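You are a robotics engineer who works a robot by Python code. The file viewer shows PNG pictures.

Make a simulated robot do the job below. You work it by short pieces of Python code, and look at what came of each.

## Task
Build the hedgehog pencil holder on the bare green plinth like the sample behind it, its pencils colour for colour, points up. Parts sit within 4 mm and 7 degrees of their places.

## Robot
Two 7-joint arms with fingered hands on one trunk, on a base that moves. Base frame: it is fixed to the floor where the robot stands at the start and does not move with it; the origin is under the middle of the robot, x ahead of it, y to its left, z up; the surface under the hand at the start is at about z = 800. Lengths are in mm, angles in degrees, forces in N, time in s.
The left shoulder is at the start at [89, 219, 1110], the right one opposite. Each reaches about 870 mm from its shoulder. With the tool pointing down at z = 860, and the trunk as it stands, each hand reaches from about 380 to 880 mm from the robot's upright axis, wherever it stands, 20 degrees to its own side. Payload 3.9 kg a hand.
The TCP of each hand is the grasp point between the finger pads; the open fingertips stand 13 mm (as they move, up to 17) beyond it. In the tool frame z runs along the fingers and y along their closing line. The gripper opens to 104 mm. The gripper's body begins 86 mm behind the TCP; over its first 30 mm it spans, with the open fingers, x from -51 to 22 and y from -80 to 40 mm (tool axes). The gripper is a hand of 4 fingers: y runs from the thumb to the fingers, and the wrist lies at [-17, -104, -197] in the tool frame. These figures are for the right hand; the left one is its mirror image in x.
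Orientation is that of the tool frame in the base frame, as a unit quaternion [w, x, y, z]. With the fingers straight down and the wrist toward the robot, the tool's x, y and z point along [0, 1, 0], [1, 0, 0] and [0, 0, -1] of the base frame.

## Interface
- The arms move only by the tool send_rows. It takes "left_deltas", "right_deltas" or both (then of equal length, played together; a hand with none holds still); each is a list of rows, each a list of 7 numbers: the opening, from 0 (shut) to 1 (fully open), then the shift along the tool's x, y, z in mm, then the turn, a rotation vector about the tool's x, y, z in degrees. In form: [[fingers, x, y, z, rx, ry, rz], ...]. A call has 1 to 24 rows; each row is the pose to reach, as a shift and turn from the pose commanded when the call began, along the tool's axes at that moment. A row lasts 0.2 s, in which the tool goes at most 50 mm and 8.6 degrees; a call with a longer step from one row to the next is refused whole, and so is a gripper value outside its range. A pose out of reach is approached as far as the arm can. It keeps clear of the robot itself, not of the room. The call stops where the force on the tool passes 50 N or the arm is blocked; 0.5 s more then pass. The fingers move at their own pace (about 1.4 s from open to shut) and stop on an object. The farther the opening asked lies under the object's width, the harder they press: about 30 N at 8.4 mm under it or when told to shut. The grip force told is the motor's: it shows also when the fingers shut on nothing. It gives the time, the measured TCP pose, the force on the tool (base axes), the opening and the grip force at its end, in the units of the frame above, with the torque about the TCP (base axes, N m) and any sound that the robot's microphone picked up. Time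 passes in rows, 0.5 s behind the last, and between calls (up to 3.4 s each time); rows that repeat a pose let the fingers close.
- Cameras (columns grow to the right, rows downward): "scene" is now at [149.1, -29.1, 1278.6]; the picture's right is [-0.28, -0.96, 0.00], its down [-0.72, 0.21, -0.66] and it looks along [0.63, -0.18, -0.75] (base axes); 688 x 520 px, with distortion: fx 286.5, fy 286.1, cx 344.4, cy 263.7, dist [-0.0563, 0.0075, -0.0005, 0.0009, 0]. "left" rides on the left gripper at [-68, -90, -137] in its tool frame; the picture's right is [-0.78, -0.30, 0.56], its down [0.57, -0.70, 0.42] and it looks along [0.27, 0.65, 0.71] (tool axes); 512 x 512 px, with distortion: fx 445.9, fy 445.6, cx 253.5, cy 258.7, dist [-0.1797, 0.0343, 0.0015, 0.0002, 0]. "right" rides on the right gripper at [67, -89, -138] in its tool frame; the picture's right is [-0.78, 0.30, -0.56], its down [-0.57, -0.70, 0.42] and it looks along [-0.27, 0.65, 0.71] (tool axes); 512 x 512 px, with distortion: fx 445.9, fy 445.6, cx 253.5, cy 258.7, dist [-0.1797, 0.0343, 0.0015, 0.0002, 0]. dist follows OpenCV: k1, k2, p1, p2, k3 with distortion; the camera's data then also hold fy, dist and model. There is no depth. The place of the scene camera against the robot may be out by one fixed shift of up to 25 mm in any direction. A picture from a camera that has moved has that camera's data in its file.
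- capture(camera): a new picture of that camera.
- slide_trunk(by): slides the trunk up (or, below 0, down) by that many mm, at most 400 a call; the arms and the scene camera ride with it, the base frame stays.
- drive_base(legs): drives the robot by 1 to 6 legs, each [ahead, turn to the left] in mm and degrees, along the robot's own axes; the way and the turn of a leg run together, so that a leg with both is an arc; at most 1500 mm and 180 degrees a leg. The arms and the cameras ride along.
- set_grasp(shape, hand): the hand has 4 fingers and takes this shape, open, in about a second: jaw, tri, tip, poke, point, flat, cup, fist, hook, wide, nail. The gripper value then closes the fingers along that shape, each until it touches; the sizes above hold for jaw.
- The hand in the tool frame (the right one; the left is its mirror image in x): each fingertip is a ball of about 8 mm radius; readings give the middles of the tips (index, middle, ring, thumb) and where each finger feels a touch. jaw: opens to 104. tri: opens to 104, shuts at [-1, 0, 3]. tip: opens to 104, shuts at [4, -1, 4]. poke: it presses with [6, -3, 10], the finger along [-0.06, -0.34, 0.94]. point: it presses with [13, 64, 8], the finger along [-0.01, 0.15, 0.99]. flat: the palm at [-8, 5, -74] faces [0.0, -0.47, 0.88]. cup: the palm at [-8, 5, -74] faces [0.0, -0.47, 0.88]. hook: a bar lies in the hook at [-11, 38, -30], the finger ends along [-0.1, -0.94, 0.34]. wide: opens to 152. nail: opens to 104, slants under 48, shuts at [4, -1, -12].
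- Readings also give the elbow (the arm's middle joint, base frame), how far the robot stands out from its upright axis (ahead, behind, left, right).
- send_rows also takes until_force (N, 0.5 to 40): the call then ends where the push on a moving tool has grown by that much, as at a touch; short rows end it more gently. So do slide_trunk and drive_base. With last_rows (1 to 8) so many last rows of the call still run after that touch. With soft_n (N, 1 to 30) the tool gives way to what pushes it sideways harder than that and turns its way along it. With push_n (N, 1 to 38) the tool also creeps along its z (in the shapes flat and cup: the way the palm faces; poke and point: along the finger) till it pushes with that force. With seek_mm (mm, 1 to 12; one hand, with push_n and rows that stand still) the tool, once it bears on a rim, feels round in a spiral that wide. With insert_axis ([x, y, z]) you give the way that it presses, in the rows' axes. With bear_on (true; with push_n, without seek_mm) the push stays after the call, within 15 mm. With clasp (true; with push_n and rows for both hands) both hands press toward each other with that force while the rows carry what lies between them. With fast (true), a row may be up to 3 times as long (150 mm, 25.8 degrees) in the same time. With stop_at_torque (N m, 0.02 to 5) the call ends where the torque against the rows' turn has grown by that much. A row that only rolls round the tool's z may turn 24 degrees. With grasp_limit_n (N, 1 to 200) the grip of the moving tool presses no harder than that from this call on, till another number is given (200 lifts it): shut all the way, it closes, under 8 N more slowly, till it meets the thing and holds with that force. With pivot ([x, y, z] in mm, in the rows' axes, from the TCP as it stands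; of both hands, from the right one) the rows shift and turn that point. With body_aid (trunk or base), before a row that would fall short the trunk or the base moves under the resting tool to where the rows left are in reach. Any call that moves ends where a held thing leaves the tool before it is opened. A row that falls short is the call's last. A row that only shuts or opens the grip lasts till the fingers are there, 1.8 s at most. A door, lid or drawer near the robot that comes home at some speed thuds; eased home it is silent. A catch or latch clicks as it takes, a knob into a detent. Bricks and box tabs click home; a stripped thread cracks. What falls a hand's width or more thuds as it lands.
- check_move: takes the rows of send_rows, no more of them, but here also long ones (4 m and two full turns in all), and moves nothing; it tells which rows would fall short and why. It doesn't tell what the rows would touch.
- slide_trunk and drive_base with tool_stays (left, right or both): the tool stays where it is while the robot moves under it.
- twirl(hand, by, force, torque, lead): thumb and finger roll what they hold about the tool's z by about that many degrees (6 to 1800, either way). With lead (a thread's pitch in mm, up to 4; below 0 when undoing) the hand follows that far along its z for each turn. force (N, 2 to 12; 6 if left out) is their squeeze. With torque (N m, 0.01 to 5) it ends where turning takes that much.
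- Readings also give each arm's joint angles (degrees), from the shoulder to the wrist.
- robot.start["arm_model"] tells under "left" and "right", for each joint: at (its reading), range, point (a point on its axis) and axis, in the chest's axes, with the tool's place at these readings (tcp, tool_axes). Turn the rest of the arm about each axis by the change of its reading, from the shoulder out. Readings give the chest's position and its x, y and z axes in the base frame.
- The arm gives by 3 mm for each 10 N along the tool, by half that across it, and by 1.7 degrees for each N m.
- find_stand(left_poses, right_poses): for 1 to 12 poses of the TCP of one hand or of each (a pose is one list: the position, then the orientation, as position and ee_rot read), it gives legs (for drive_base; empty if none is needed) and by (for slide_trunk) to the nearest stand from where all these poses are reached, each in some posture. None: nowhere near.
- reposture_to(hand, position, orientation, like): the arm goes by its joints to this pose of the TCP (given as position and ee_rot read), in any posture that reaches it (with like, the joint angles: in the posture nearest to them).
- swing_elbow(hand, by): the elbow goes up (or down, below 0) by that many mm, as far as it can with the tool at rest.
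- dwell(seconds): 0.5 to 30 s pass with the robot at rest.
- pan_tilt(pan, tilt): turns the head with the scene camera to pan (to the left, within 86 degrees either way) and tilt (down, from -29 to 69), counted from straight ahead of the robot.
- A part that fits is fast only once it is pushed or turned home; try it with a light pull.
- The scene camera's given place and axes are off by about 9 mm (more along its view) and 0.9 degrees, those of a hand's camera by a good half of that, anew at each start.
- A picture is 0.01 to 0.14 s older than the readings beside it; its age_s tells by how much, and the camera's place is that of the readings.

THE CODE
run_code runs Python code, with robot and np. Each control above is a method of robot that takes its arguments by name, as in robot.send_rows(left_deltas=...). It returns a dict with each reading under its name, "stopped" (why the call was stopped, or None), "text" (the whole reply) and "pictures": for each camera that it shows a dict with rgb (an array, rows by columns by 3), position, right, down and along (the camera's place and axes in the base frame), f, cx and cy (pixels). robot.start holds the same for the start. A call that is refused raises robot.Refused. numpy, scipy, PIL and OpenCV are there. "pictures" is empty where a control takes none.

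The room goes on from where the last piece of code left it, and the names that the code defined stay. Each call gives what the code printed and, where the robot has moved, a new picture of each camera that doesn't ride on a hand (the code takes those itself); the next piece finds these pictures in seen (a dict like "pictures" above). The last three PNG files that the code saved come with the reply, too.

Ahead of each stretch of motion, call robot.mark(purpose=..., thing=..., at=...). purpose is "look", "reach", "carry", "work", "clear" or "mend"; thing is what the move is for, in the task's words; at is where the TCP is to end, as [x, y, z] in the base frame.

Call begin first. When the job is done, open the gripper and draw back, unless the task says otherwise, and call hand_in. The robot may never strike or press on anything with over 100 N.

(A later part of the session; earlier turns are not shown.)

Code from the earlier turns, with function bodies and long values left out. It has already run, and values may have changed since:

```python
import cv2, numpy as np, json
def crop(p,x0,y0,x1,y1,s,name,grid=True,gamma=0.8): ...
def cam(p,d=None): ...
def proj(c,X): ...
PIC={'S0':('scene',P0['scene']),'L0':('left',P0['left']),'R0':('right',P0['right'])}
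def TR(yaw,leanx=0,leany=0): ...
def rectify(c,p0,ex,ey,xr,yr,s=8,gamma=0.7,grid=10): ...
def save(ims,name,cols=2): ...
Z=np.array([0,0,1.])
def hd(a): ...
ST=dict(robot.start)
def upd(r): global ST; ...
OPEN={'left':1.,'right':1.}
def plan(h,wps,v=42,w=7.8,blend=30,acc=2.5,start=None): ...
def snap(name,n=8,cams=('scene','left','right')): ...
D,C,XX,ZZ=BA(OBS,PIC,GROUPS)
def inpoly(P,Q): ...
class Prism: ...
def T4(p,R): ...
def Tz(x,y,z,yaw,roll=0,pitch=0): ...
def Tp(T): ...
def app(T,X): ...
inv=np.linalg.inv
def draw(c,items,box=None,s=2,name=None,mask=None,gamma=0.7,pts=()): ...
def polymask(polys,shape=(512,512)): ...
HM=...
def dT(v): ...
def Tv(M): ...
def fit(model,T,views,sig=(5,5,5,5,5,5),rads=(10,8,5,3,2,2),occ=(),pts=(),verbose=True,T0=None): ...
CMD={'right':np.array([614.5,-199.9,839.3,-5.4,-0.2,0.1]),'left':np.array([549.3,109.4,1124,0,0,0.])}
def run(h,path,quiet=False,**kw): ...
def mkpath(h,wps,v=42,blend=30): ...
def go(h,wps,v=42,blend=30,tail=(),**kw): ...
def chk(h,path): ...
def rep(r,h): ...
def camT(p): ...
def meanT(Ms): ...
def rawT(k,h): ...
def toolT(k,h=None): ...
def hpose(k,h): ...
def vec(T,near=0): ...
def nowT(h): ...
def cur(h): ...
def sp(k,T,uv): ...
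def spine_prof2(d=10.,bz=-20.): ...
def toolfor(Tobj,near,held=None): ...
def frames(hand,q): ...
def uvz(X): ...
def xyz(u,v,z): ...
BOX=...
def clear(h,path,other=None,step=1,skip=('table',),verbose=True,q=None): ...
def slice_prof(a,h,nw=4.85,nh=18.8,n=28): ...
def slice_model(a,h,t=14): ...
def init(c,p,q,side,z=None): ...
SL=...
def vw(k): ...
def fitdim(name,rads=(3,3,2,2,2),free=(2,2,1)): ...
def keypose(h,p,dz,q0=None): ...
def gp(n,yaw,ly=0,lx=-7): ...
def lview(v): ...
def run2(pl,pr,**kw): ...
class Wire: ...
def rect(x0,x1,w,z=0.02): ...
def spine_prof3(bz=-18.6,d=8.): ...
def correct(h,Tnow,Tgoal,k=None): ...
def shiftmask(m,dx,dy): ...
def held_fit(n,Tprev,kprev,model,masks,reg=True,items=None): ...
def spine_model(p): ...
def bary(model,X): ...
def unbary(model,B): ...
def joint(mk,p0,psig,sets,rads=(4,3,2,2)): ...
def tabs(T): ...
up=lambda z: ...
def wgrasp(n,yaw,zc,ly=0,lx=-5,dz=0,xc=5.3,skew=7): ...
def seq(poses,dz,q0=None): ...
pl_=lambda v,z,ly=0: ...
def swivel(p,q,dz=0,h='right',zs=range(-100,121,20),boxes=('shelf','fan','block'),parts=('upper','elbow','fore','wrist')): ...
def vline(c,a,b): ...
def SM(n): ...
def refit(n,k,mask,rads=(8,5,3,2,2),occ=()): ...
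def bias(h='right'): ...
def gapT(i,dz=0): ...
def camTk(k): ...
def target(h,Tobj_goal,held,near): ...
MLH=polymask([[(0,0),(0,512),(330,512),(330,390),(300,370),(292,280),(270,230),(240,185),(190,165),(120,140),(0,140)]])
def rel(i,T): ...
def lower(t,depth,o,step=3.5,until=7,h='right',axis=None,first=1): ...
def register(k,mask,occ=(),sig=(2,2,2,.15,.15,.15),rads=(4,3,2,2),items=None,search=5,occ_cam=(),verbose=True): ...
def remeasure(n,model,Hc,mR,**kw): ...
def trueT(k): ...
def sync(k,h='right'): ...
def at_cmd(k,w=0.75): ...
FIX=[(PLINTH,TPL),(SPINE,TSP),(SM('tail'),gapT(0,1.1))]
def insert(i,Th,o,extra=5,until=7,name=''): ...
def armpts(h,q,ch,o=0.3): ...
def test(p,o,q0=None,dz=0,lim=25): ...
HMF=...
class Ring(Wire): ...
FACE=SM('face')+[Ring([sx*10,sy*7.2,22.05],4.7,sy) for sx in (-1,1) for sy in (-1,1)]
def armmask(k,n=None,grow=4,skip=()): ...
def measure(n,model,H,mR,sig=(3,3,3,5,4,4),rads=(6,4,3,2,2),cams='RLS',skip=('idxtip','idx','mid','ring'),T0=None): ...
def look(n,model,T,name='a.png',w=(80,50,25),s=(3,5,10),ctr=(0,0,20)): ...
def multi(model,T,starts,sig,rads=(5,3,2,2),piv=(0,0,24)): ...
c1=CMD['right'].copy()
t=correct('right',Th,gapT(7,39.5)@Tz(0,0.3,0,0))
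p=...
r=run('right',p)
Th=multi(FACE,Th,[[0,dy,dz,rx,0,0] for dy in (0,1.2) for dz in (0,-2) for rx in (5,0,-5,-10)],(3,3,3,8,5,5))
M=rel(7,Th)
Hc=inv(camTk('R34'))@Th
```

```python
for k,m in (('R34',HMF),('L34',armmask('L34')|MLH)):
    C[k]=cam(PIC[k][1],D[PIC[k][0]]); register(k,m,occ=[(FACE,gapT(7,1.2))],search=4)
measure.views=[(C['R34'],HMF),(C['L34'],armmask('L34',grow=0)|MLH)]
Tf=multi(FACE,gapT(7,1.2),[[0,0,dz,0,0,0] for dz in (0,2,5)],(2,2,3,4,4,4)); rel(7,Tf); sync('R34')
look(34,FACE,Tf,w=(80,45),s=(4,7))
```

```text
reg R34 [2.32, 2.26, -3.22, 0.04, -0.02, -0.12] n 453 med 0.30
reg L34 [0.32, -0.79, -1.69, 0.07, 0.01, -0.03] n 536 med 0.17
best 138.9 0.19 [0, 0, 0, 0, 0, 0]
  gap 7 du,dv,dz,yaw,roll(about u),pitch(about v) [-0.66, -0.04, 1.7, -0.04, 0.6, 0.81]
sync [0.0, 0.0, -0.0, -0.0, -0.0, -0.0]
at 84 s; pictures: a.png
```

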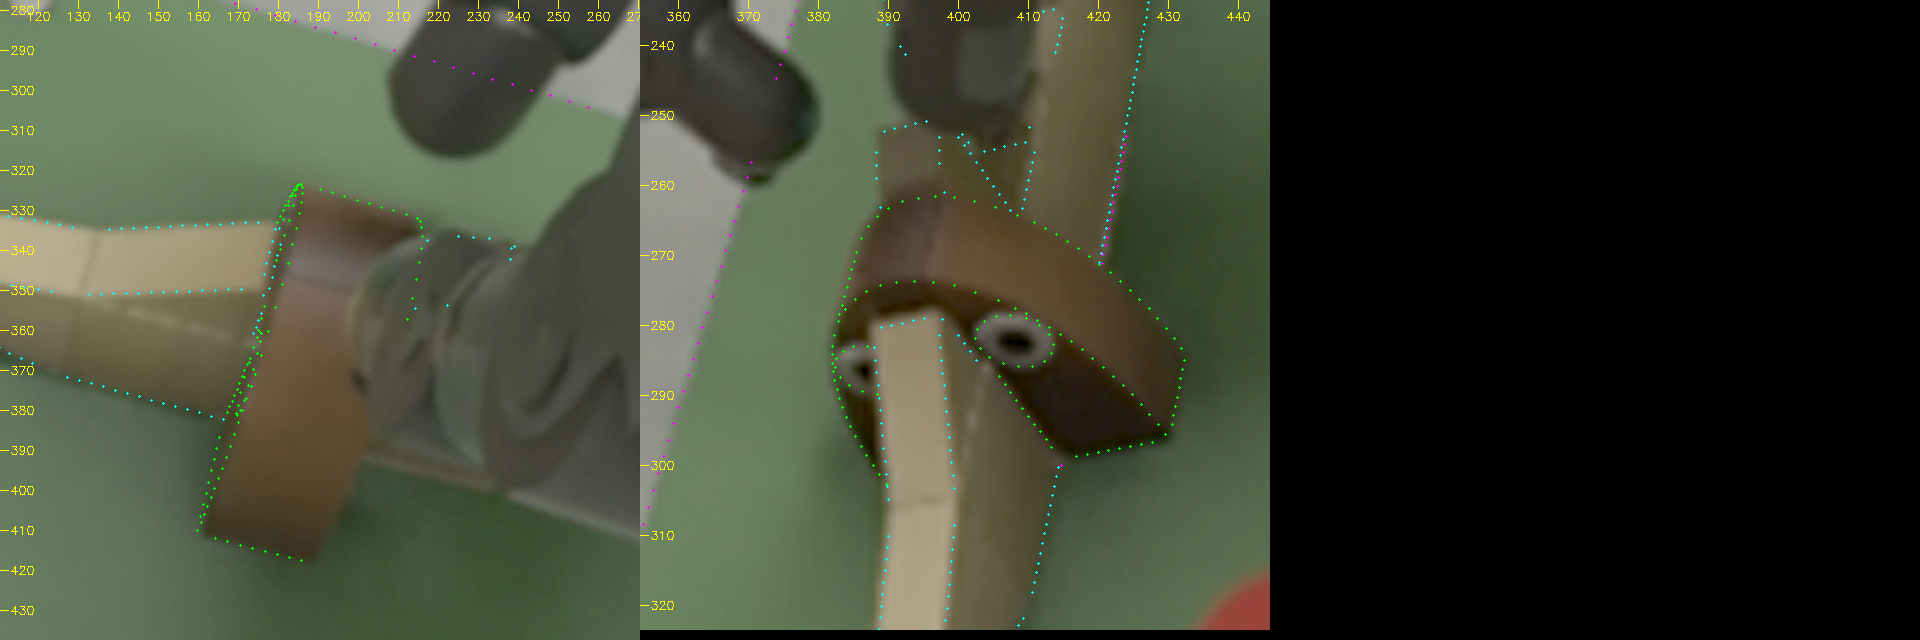

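```python
FIX.append((SM('face'),gapT(7,1.3)))
print(ST['right_joint angles'],ST['right_elbow'])
q0=np.array([55,64,-55,117,47,-80,70.])
for dz in (100,170):
    print('dz',dz)
    for ly in (4,-4):
        g_=wgrasp('ears',-28,19,ly,-1.5,xc=4.7,skew=8.3); q=test(g_,0.68,q0=q0,dz=dz); swivel(g_,q,dz=dz,zs=range(-140,141,35))
    for ly in (-15,):
        g_=np.r_[730,-309,868,-11,-8,ly]; q=test(g_,0.22,q0=q0,dz=dz); swivel(g_,q,dz=dz,zs=range(-140,141,35))
for ly in (15,25):
    g_=np.r_[669,-369,845,-118,-7,ly]; q=test(g_,0.25); swivel(g_,q,zs=range(-140,141,35),boxes=('shelf','fan','block','spen','shog'))
```

```text
[113.6, 27.9, -112.8, 112.2, 57.5, -70.6, 155.7] [358.4, -208.2, 1233.1]
dz 100
   [-36.  -1.   4.] err 0.0 [ 40.  61. -59.  86.  31. -58.  87.] elb [ 238. -443. 1097.] {'shelf:fore': -9}
   [ 666. -373.  822.  -36.] [(955, 33), (990, 28), (1025, 11), (1060, 0), (1095, -8), (1130, -14), (1165, -18), (1200, -13), (1235, -2)]
   [-36.  -2.  -4.] err 0.0 [ 46.  60. -67.  84.  32. -64.  87.] elb [ 259. -433. 1110.] {'shelf:elbow': 23, 'shelf:fore': -4}
   [ 666. -373.  822.  -36.] [(968, 35), (1003, 33), (1038, 16), (1073, 4), (1108, -3), (1143, -8), (1178, -2), (1213, 10), (1248, 25)]
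   [-11  -8 -15] err 0.0 [ 57.  54. -75.  79.  28. -56.  67.] elb [ 300. -401. 1127.] {'wall:idxtip': 11, 'wall:palmR': 23, 'wall:ring': 23, 'wall:mid': 25, 'wall:idx': 9, 'shelf:elbow': 12, 'shelf:fore': 15}
   [ 730 -309  868  -11] [(983, 46), (1018, 45), (1053, 22), (1088, 9), (1123, 10), (1158, 26), (1193, 43), (1228, 63), (1263, 81)]
dz 170
   [-36.  -1.   4.] err 0.0 [ 33.  50. -52.  74.  22. -53.  84.] elb [ 234. -412. 1113.] {'shelf:fore': 5}
   [ 666. -373.  822.  -36.] [(1040, 42), (1075, 19), (1110, 5), (1145, -5), (1180, -11), (1215, -7), (1250, 0)]
   [-36.  -2.  -4.] err 0.0 [ 38.  49. -59.  72.  22. -60.  84.] elb [ 253. -402. 1121.] {'shelf:fore': 11}
   [ 666. -373.  822.  -36.] [(1048, 50), (1083, 26), (1118, 11), (1153, 2), (1188, 4), (1223, 15), (1258, 28)]
   [-11  -8 -15] err 0.0 [ 49.  45. -70.  68.  19. -51.  66.] elb [ 295. -375. 1146.] {'wall:idxtip': 11, 'wall:palmR': 23, 'wall:ring': 23, 'wall:mid': 25, 'wall:idx': 9}
   [ 730 -309  868  -11] [(1038, 87), (1073, 58), (1108, 33), (1143, 29), (1178, 40), (1213, 55), (1248, 72), (1283, 87)]
   [-118   -7   15] err 0.0 [  89.   46. -108.   67.   81.  -98.  162.] elb [ 357. -329. 1135.] {'wall:cam': 17}
   [ 669 -369  845 -118] [(1028, 29), (1063, 22), (1098, 30), (1133, 51), (1168, 51)]
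   [-118   -7   25] err 0.0 [  82.   50.  -98.   76.   66. -101.  172.] elb [ 345. -356. 1113.] {}
   [ 669 -369  845 -118] [(1005, 27), (1040, 18), (1075, 15), (1110, 28)]
at 84 s; pictures: none, as the robot has not moved
```

```python
snap(35)
names=[k for k,v in globals().items() if callable(v) and not k.startswith('_')]
print(names)
```

```text
['c', 'crop', 'avg', 'Rot', 'least_squares', 'Kof', 'Rof', 'cam', 'proj', 'ray', 'onz', 'onplane', 'tri', 'cv', 'Sa', 'Sb', 'Sc', 'Sd', 'La', 'Lb', 'Ra', 'Rb', 'Rc', 'BA', 'show', 'a', 'b', 'prof', 'fk', 'ik', 'TR', 'rectify', 'save', 'unit', 'hd', 'face', 'upd', 'pose', 'angs', 'cur', 'plan', 'torows', 'rep', 'run', 'chk', 'go', 'snap', 'r0', 's1', 'add', 'hpose', 'tips', 'circles', 'circ2', 'lil_matrix', 'BA2', 'a1', 'pr', 'go2', 'grip', 'map_coordinates', 'gaussian_filter1d', 'inpoly', 'Prism', 'T4', 'Tz', 'Tp', 'app', 'inv', 'vis_samples', 'edges', 'fit', 'draw', 'polymask', 'spine_prof', 'toolT', 'gn', 'matches', 'dT', 'Tv', 'mkpath', 'camT', 'meanT', 'rawT', 'vec', 'nowT', 'sp', 's8', 'spine_prof2', 'toolfor', 'frames', 's', 'P2', 'uvz', 'xyz', 'armpts', 'clear', 'slice_prof', 'slice_model', 'init', 'vw', 'fitdim', 'keypose', 'gp', 'lview', 'run2', 'l', 'r1', 'r2', 'r3', 'l2', 's9', 'Wire', 'rect', 'spine_prof3', 'register', 'tabs', 'correct', 'shiftmask', 'held_fit', 'spine_model', 'bary', 'unbary', 'joint', 'up', 'wgrasp', 'seq', 'pl_', 'swivel', 'vline', 'SM', 'refit', 'bias', 'gapT', 'camTk', 'target', 'measure', 'rel', 'remeasure', 'lower', 'trueT', 'sync', 'at_cmd', 'insert', 'test', 'Ring', 'armmask', 'look', 'multi']
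at 84 s; pictures: none, as the robot has not moved
```

```python
print(BOX); print({k:(v[0],np.round(Tp(v[1]),1).tolist()) for k,v in SL.items()}); print(len(FIX))
from PIL import Image
Image.fromarray(C['R35']['rgb']).resize((1024,1024)).save('a.png');Image.fromarray(C['L35']['rgb']).resize((1024,1024)).save('b.png');Image.fromarray(C['S35']['rgb']).resize((1376,1040)).save('c.png')
```

```text
{'wall': ((355, -2000, 0), (900, 2000, 3000)), 'shelf': ((52, -1300, 0), (360, -430, 1045)), 'fan': ((60, -800, 1045), (330, -515, 1500)), 'sbox': ((221, -133, 790), (350, 138, 884)), 'shog': ((232, -112, 883), (340, 85, 958)), 'spen': ((236, -82, 950), (336, 28, 1011)), 'table': ((-104, -423, 770), (356, 142, 798)), 'block': ((-10, -362, 790), (31, -215, 889))}
{'big': ('big', [392.7, -142.6, 799.8, -105.4, -0.0, 0.0]), 'lightL': ('light', [660.4, 4.7, 799.8, -85.2, -0.0, 0.0]), 'lightB': ('light', [730.0, -309.1, 799.9, -101.3, -0.0, 0.0]), 'brownL': ('brown', [700.7, 89.9, 799.8, -27.5, -0.0, 0.0]), 'face': ('face', [493.8, -358.8, 799.8, -122.9, 0.0, 0.0]), 'ears': ('ears', [669.1, -369.3, 800.1, -28.0, 0.0, 0.0]), 'tail': ('tail', [741.6, -222.0, 799.8, -26.2, 0.0, 0.0]), 'brownR': ('brown', [572.2, -361.9, 799.8, -38.0, 0.0, -0.0])}
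5
at 84 s; pictures: a.png, b.png, c.png
```

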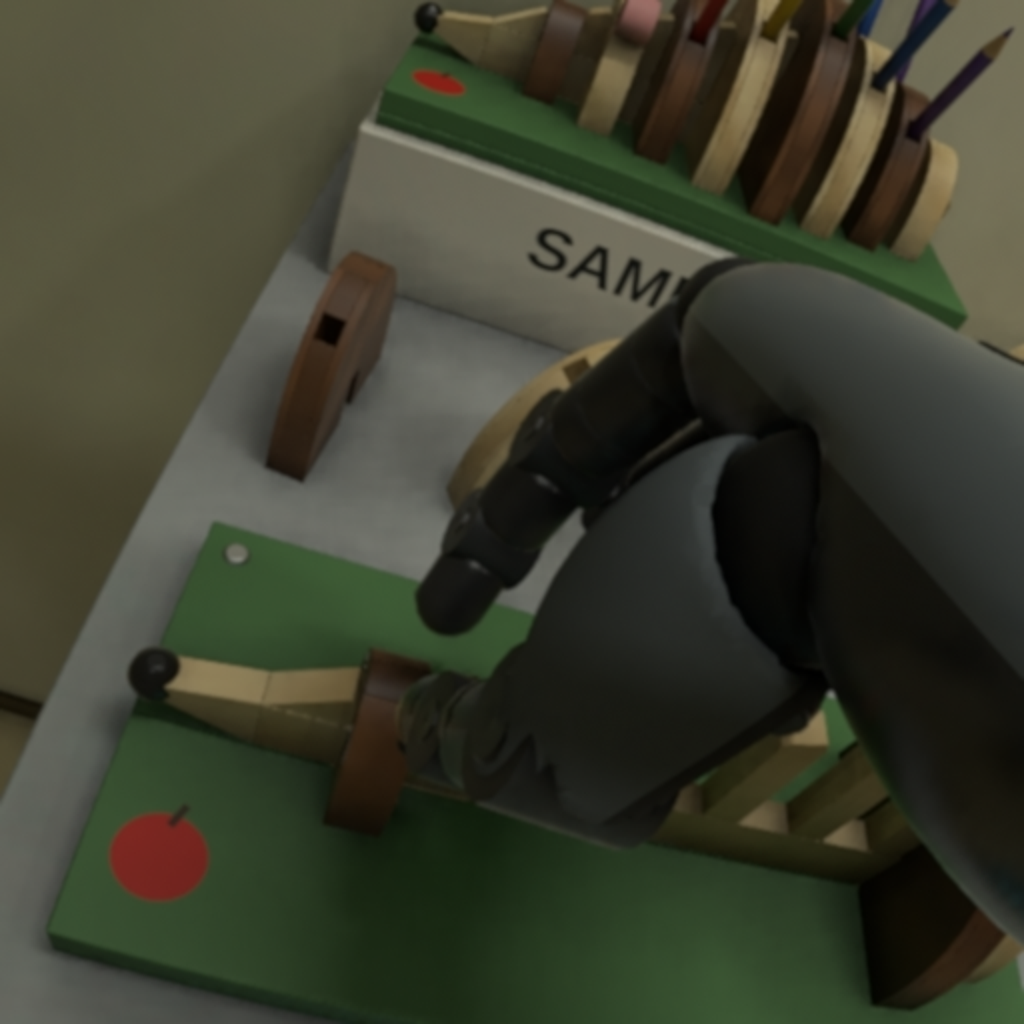

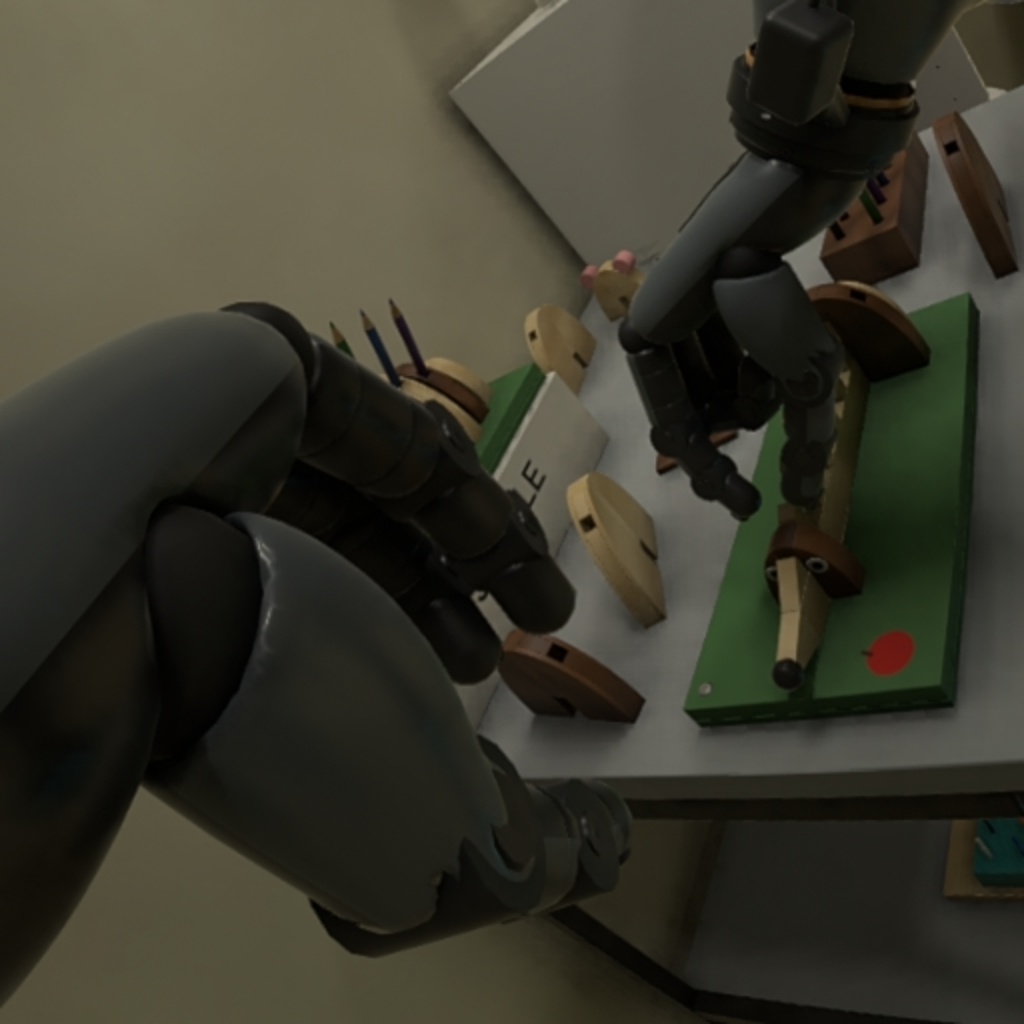

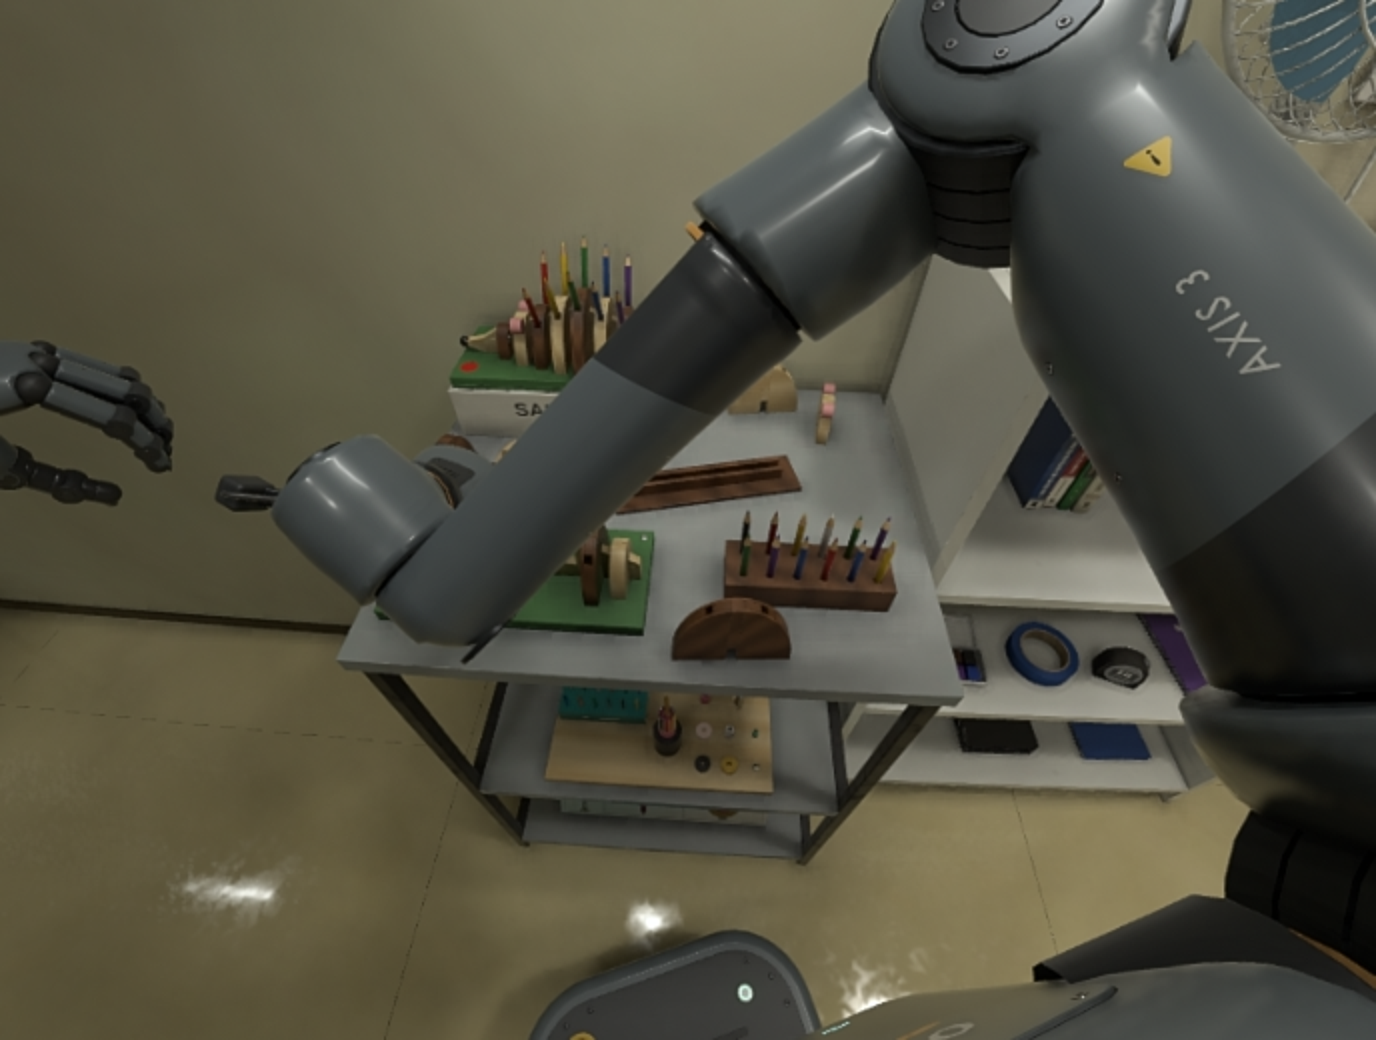

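```python
def tgrasp(n,yaw,zc,ly=0,lx=-7,xc=-0.8,xo=0,T=None):
    "TCP pose for a three-finger pinch across the slice's thickness, contacts zc above its foot"
    T=SL[n][1] if T is None else T; sy=Tp(T)[3]+90; sy=sy+180*round((yaw-sy)/180)
    R=TR(sy,lx,ly); p=T[:3,3]+[0,0,zc]+xo*T[:3,0]-R@np.array([xc,0,3.]); return np.r_[p,sy,lx,ly]
g=tgrasp('ears',-118,43,ly=17); print(g)
p1=mkpath('right',[[550,85,905,-30,-6,18,0.15],[556,30,950,-40,-7,18,0.15]])
print(len(p1)); clear('right',p1)
pre=g+np.r_[-12,6,62,0,0,0]
p2=plan('right',[[600,-230,975,-90,-7,18,0.5],np.r_[pre,0.36]],start=p1[-1][:6],blend=80)
print(len(p2)); o=clear('right',np.vstack([p1,p2,np.r_[g,0.36]]))
chk('right',np.vstack([p1,p2,np.r_[g,0.36]]))
print(sorted(C.keys()))
# best earlier views of the ears slice
T=SL['ears'][1]; res=[]
for k,c_ in C.items():
    if k[0] in 'RL' and isinstance(c_,dict) and 'K' in c_:
        Y=(T[:3,3]+[0,0,40]-c_['t'])@c_['R']
        if Y[2]>0 and np.hypot(Y[0],Y[1])<0.65*Y[2]: res.append((round(Y[2]),k,proj(c_,T[:3,3]+[0,0,40])[0].round().astype(int).tolist()))
print(sorted(res))
```

```text
[ 669.1 -368.9  846.2 -118.    -7.    17. ]
5
right ik err 0.0 q [103.1  40.7 -94.4 118.2  59.  -92.5 148.8] elbow [ 359.5 -280.9 1203.9] {}
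13
right ik err 0.0 q [  90.5   46.4 -110.6   69.6   81.3  -96.1  164.4] elbow [ 355.9 -329.6 1142.4] {'wall': (23, 'cam', 18), 'shelf': (51, 'idx', 18), 'shog': (54, 'wrist', 18)}
19 rows: every row is in reach
['L0', 'L1', 'L10', 'L11', 'L12', 'L13', 'L14', 'L15', 'L16', 'L17', 'L18', 'L2', 'L21', 'L22', 'L23', 'L24', 'L27', 'L28', 'L29', 'L30', 'L32', 'L33', 'L34', 'L35', 'L9', 'R0', 'R1', 'R10', 'R11', 'R12', 'R13', 'R14', 'R15', 'R16', 'R17', 'R18', 'R19', 'R2', 'R20', 'R21', 'R22', 'R23', 'R24', 'R25', 'R26', 'R27', 'R28', 'R29', 'R3', 'R30', 'R31', 'R32', 'R33', 'R34', 'R35', 'R4', 'R5', 'R6', 'R7', 'R8', 'R9', 'S0', 'S1', 'S10', 'S11', 'S12', 'S13', 'S14', 'S15', 'S16', 'S17', 'S18', 'S2', 'S21', 'S24', 'S27', 'S28', 'S29', 'S30', 'S32', 'S33', 'S34', 'S35', 'S5', 'S6', 'S8', 'S9']
[(206, 'R25', [164, 128]), (206, 'R26', [164, 128]), (258, 'R18', [406, 460]), (260, 'R24', [165, 210]), (260, 'R3', [488, 373]), (262, 'R20', [423, 411]), (263, 'R4', [484, 371]), (266, 'R6', [477, 373]), (271, 'R7', [472, 366]), (291, 'R8', [429, 384]), (296, 'R5', [424, 390]), (330, 'R1', [423, 400]), (419, 'R27', [504, 188]), (427, 'R23', [465, 193]), (440, 'R22', [449, 205]), (454, 'R21', [427, 207]), (484, 'R0', [200, 287]), (527, 'R33', [506, 278]), (605, 'R32', [402, 322]), (795, 'L18', [306, 135]), (795, 'L30', [306, 135]), (796, 'L35', [306, 136]), (797, 'L10', [305, 137]), (797, 'L13', [305, 137]), (797, 'L14', [305, 137]), (797, 'L16', [305, 138]), (797, 'L17', [305, 137]), (797, 'L23', [305, 137]), (797, 'L24', [305, 137]), (797, 'L33', [306, 137]), (798, 'L11', [305, 137]), (798, 'L12', [305, 137]), (798, 'L15', [305, 137]), (798, 'L21', [305, 137]), (798, 'L22', [305, 137]), (798, 'L27', [305, 137]), (798, 'L28', [305, 137]), (798, 'L29', [305, 137]), (798, 'L32', [305,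 137]), (798, 'L34', [306, 137]), (798, 'L9', [305, 137])]
at 84 s; pictures: scene
```

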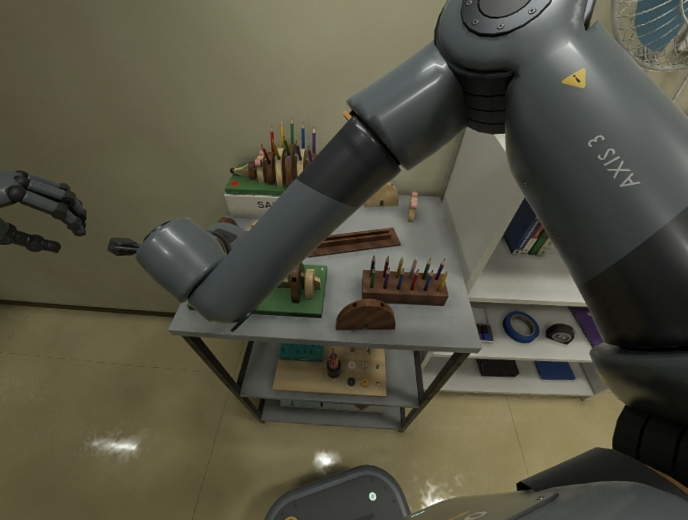

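```python
ims=[]
for k in ['R25','R24','R20','R8']:
    u=proj(C[k],T[:3,3]+[0,0,30])[0].astype(int); w=80; u=np.clip(u,w,511-w)
    ims.append(draw(C[k],[(SM('ears'),T)],(u[0]-w,u[1]-w,u[0]+w,u[1]+w),4,None,gamma=0.55))
save(ims,'a.png',2)
```

```text
at 84 s; pictures: a.png
```

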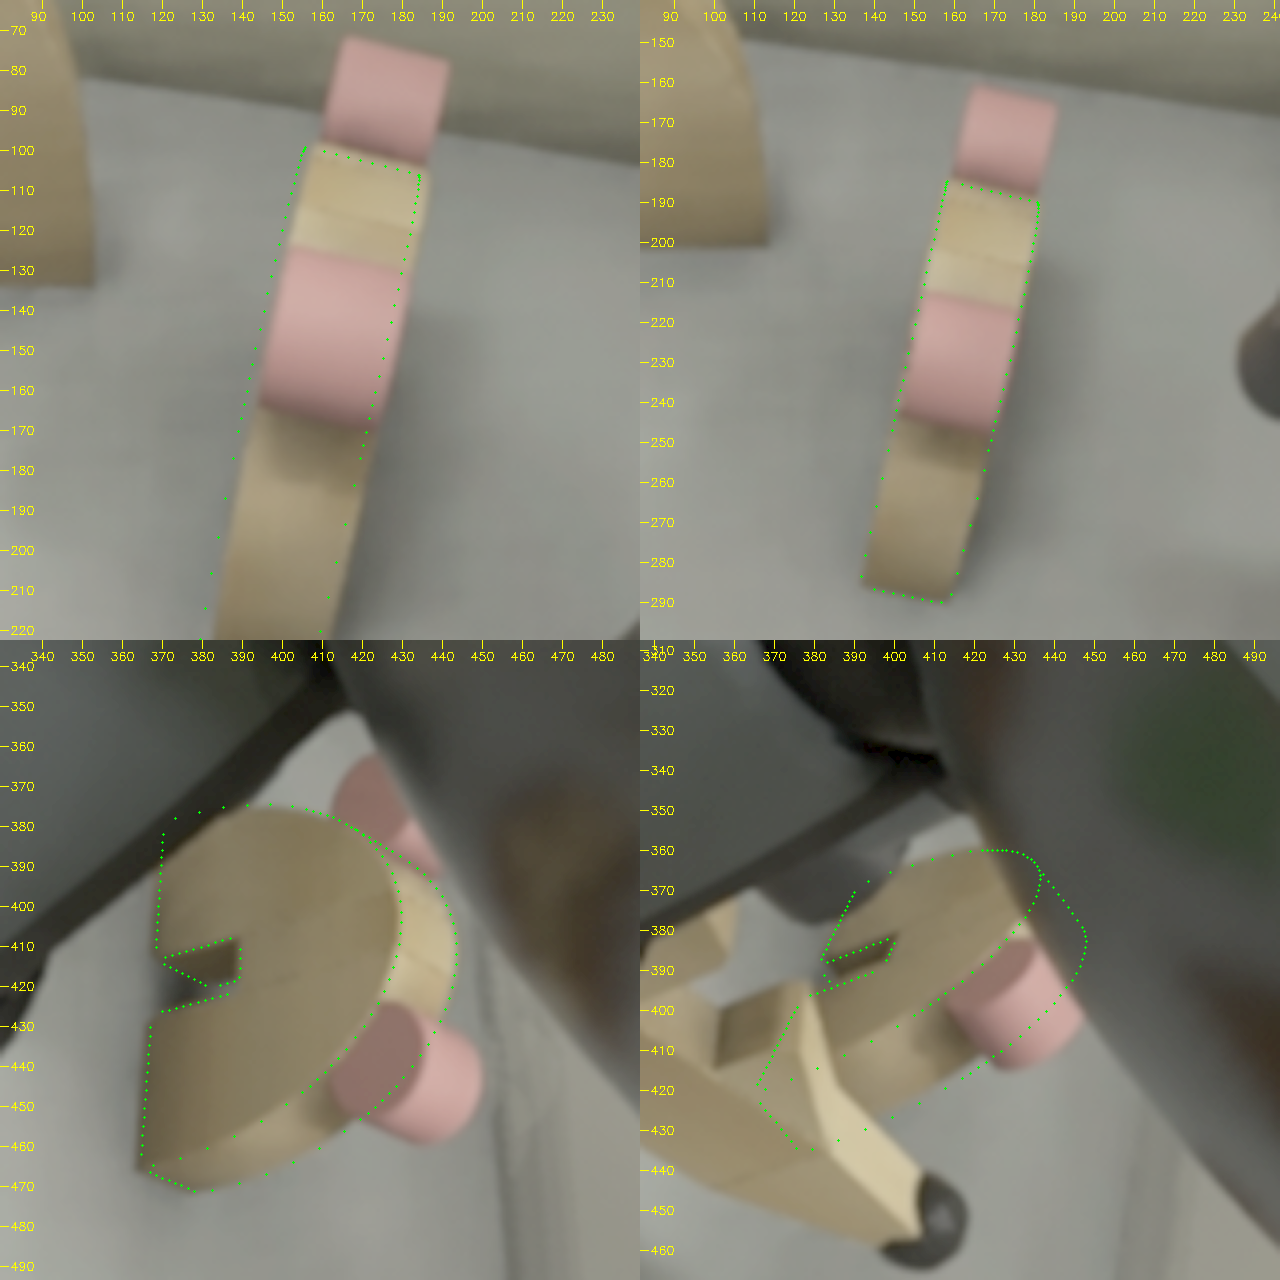

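```python
g=tgrasp('ears',-118,41.5,ly=16,xo=-2*np.sign(SL['ears'][1][:3,0]@hd(-28))); print(g)
Hh=inv(T4(g[:3],TR(*g[3:6])))@SL['ears'][1]
for flip in (0,180):
    t=target('right',gapT(6,14)@Tz(0,0,0,flip),Hh,0); print(flip,t)
q=test(g,0.36)
t=target('right',gapT(6,14)@Tz(0,0,0,180),Hh,0); 
pp=plan('right',[np.r_[g+[-8,5,70,0,0,0],0],[590,-200,960,-60,-7,16,0],np.r_[t+[0,0,50,0,0,0],0],np.r_[t,0]],start=g,blend=60); print(len(pp)); _=clear('right',pp,q=q)
```

```text
[ 667.4 -368.   844.7 -118.    -7.    16. ]
0 [ 547.3   76.7  873.6 -110.    -7.    16. ]
180 [550.9  74.6 873.6  70.   -7.   16. ]
   [-118.   -7.   16.] err 0.0 [  89.   47. -107.   69.   80.  -98.  163.] elb [ 355. -333. 1135.] {'wall:cam': 22}
29
right ik err 0.0 q [ 63.3  40.2 -57.   96.8  93.8 -54.9  -4.7] elbow [ 341.5 -336.8 1028.7] {'wall': (24, 'cam', 0), 'shelf': (43, 'upper', 26), 'fan': (64, 'upper', 23), 'shog': (61, 'wrist', 0)}
at 84 s; pictures: none, as the robot has not moved
```

```python
robot.mark(purpose='clear',thing='face slice',at=[556,30,950])
r=run('right',p1,grasp_limit_n=200)
pre=g+np.r_[-10,5,58,0,0,0]
robot.mark(purpose='reach',thing='ears slice',at=pre[:3].tolist())
r=upd(robot.set_grasp(shape='tri',hand='right')); OPEN['right']=1.0; rep(r,'right')
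p2=mkpath('right',[[600,-230,975,-90,-7,17,0.42],np.r_[pre,0.34]],blend=80); _=clear('right',p2)
r=run('right',p2)
print(ST['right_joint angles'],ST['right_elbow'] if 'right_elbow' in ST else '',ST['right_fingertips'])
snap(36)
draw(C['R36'],[(SM('ears'),SL['ears'][1]),(SM('lightB'),SL['lightB'][1])],None,2,'a.png',gamma=0.6)
```

```text
t 85.0 stop: None | right [558.08, 30.12, 949.5, -40.29, -6.66, 18.2] F [0.0, -0.8, 0.4] T [-0.01, 0.02, 0.0] open 13.4 grip 0.1 {}
   err [2.08, 0.12, -0.5, -0.29, 0.34, 0.2]
t 85.9 stop: None | right [558.72, 31.51, 948.87, -40.25, -6.63, 18.14] F [-0.2, 0.2, 0.2] T [0.02, -0.01, 0.02] open 99.2 grip 0.1 {}
right ik err 0.0 q [  99.    50.7 -113.3   76.7   86.4  -99.5  163.9] elbow [ 345.8 -338.5 1184.8] {'wall': (33, 'cam', 12), 'shelf': (53, 'idx', 12)}
t 89.0 stop: None | right [658.2, -360.01, 900.88, -117.99, -6.87, 15.7] F [-0.2, -0.4, 0.0] T [0.02, 0.0, 0.03] open 35.4 grip 0.0 {}
   err [0.77, 3.0, -1.83, -0.03, 0.13, -0.3]
[103.5, 47.7, -121.3, 75.4, 92.6, -95.0, 163.4] [346.3, -321.4, 1198.3] [[9.2, 24.8, 4.5], [-10.6, 26.3, 3.6], [-29.9, -6.8, -53.5], [0.4, -25.9, 3.4]]
at 89 s; pictures: scene, a.png
```

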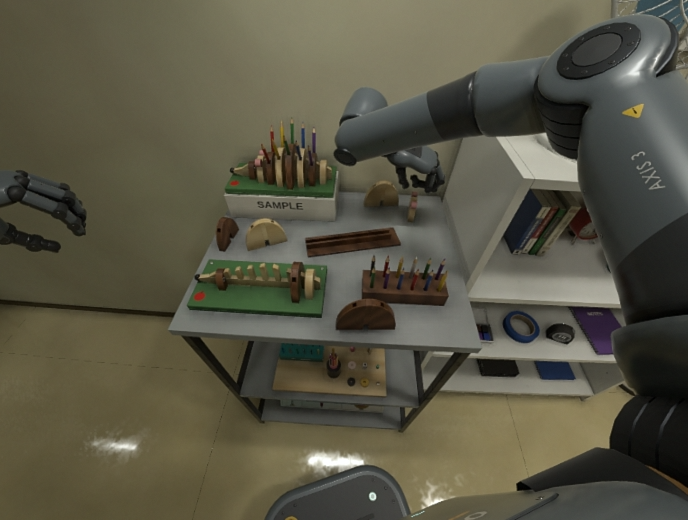

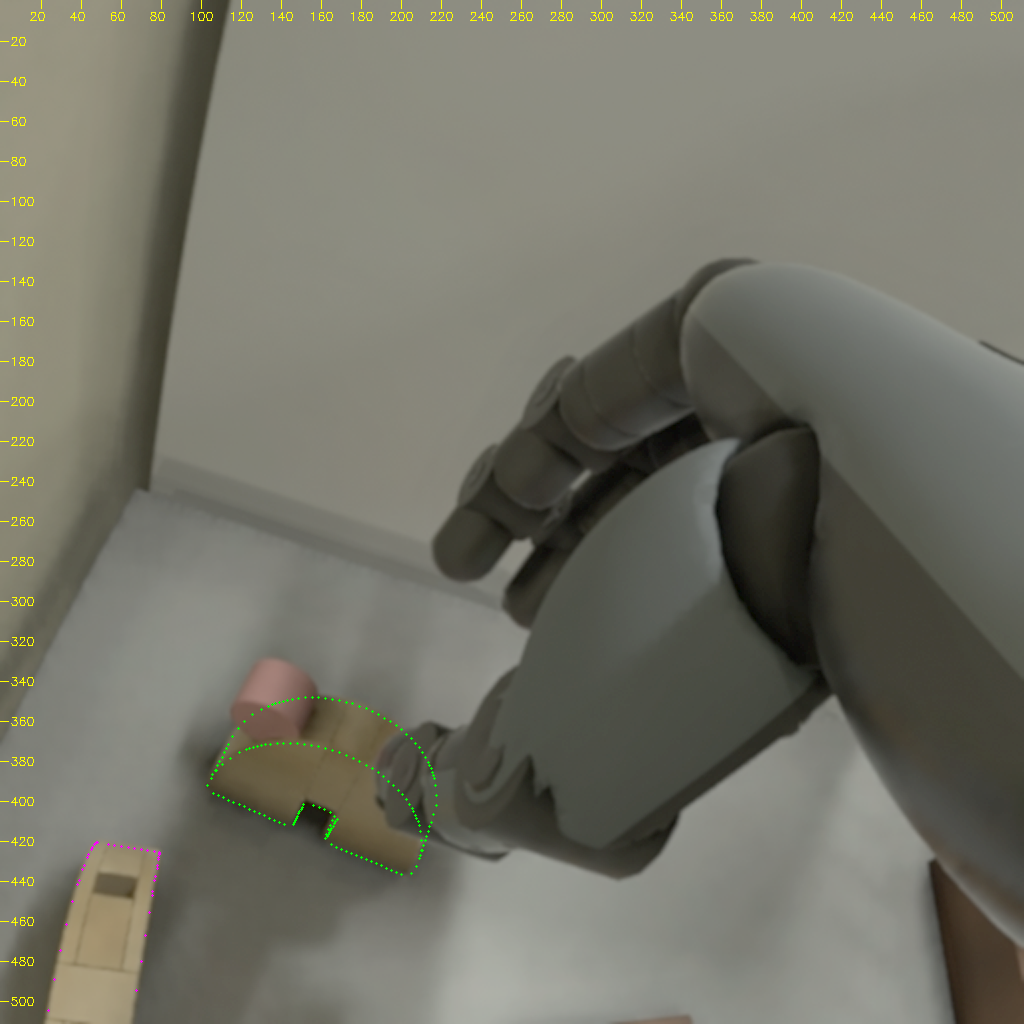

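```python
HMT=polymask([[(212,272),(232,220),(280,175),(335,155),(350,125),(400,128),(511,170),(511,470),(470,445),(412,350),(345,420),(315,443),(250,432),(205,424),(184,400),(188,370),(215,356),(240,354),(255,325),(248,300),(228,294)]])
Te=fit(SM('ears'),SL['ears'][1],[(C['R36'],HMT)],sig=(3,3,2,.1,.1,3),rads=(5,3,2,2))
im=rectify(C['R36'],app(Te,[0,7*np.sign((C['R36']['t']-Te[:3,3])@Te[:3,1]),0]),Te[:3,0],Z,(-45,45),(-5,70),s=9,gamma=0.5)
im2=rectify(C['R20'],app(SL['ears'][1],[0,7*np.sign((C['R20']['t']-Te[:3,3])@Te[:3,1]),0]),Te[:3,0],Z,(-45,45),(-5,70),s=9,gamma=0.5)
save([im,im2],'a.png',2)
draw(C['R36'],[(SM('ears'),Te)],(90,310,240,450),6,'b.png',HMT,gamma=0.55)
print(Tp(SL['ears'][1]),vec(trueT('R36'),-118))
```

```text
fit [669.38, -370.18, 800.06, -28.53, 0.01, -0.01] n [119] med px 0.35 sd [0.17, 0.59, 1.06, 0.1, 0.1, 0.58]
[669.07, -369.29, 800.13, -27.96, 0.01, 0.0] [ 658.2 -360.   900.9 -118.    -6.9   15.7]
at 89 s; pictures: a.png, b.png
```

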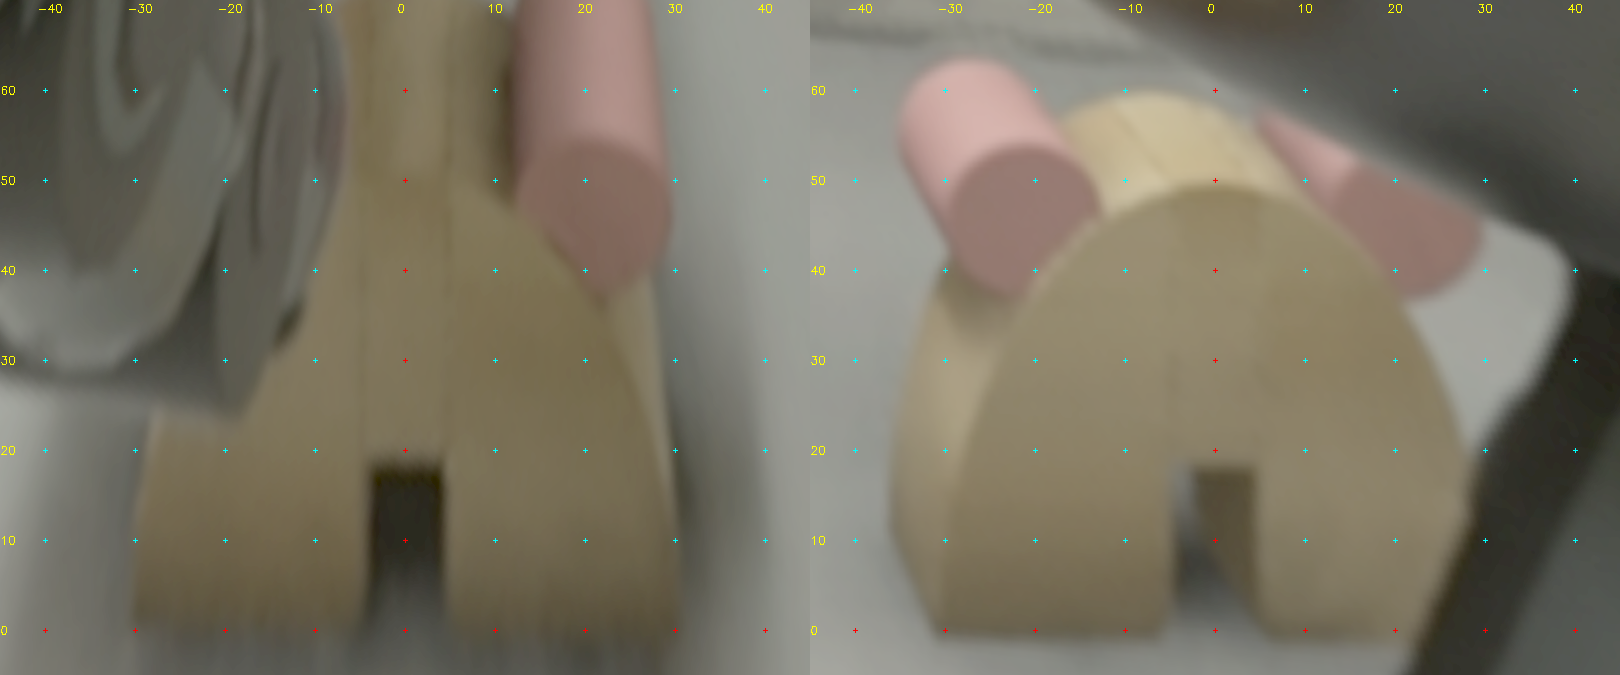

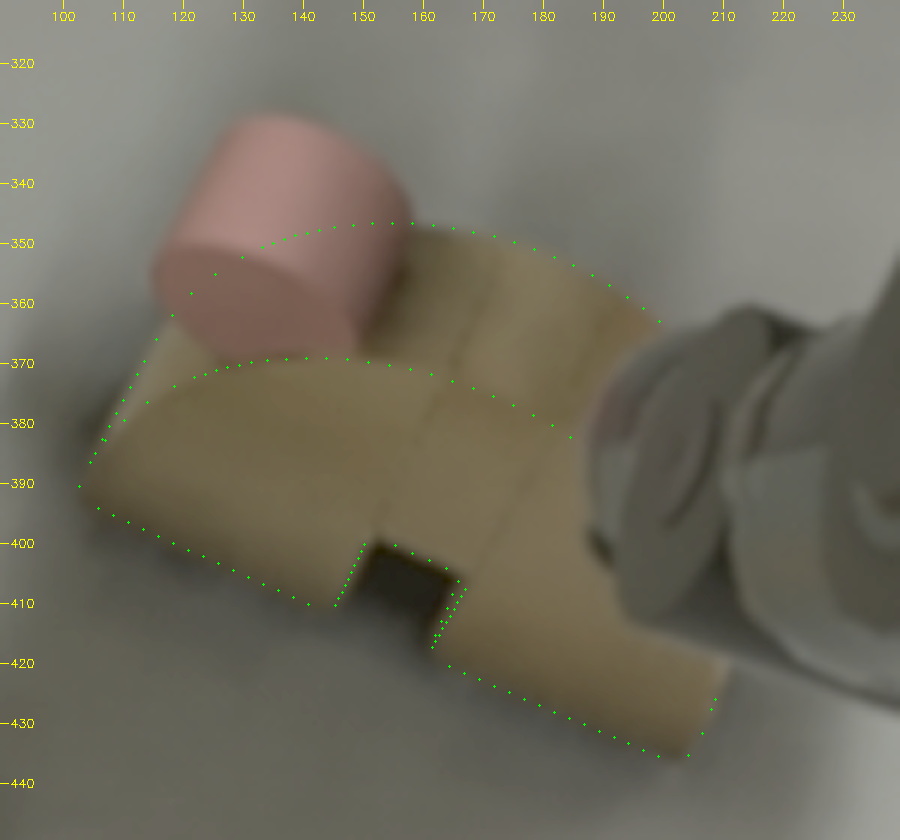

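```python
def disc(cx,cz,r,t,n=20): a=np.linspace(0,2*np.pi,n,endpoint=False); return Prism(list(zip(cx+r*np.cos(a),cz+r*np.sin(a))),-t/2,t/2)
EARS=SM('ears')+[disc(21,46,8.7,13),disc(-21,46,8.7,13)]
Te=fit(EARS,Te,[(C['R36'],HMT)],sig=(3,3,1.5,.1,.1,3),rads=(3,2,2)); SL['ears']=('ears',Te)
sync('R36')
g=tgrasp('ears',-118,42,ly=16,xo=-3); print(g)
robot.mark(purpose='reach',thing='ears slice',at=g[:3].tolist())
p=mkpath('right',[np.r_[g+[0,0,25,0,0,0],0.30,25],np.r_[g,0.27,12]],blend=15); _=clear('right',p)
r=run('right',p)
snap(37,cams=('right',))
T_=fit(EARS,Te,[(C['R37'],HMT|HM)],sig=(3,3,3,.3,.3,1),rads=(5,3,2,2))
Hh=inv(trueT('R37'))@T_; print('tips in slice frame',app(inv(Hh),np.array(ST['right_fingertips'])).round(1))
draw(C['R37'],[(EARS,T_)],(100,230,330,460),4,'a.png',None,gamma=0.55)
```

```text
fit [669.55, -370.32, 800.04, -27.57, 0.01, 0.01] n [146] med px 0.27 sd [0.13, 0.5, 0.89, 0.1, 0.1, 0.45]
sync [0.77, 3.0, -1.83, -0.03, 0.13, -0.3]
[ 667.  -368.6  845.1 -117.6   -7.    16. ]
right ik err 0.0 q [  90.    47.1 -109.2   70.5   80.8  -97.1  163.7] elbow [ 355.8 -334.5 1140.1] {'wall': (23, 'cam', 3), 'shelf': (53, 'idx', 3), 'shog': (56, 'wrist', 3)}
t 90.3 stop: None | right [666.89, -371.71, 844.62, -117.8, -7.38, 16.4] F [-0.5, -0.2, -0.1] T [-0.02, 0.0, -0.03] open 26.1 grip 0.0 {}
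   err [-0.13, -3.13, -0.49, -0.23, -0.38, 0.4]
fit [669.31, -371.57, 799.69, -27.5, -0.02, 0.15] n [78] med px 0.21 sd [0.17, 0.69, 0.99, 0.26, 0.22, 0.7]
tips in slice frame [[  6.9 -23.7  46.3]
 [-12.3 -23.6  40.9]
 [-45.6  12.6  86.4]
 [ -1.1  20.4  39.6]]
at 90 s; pictures: scene, a.png
```

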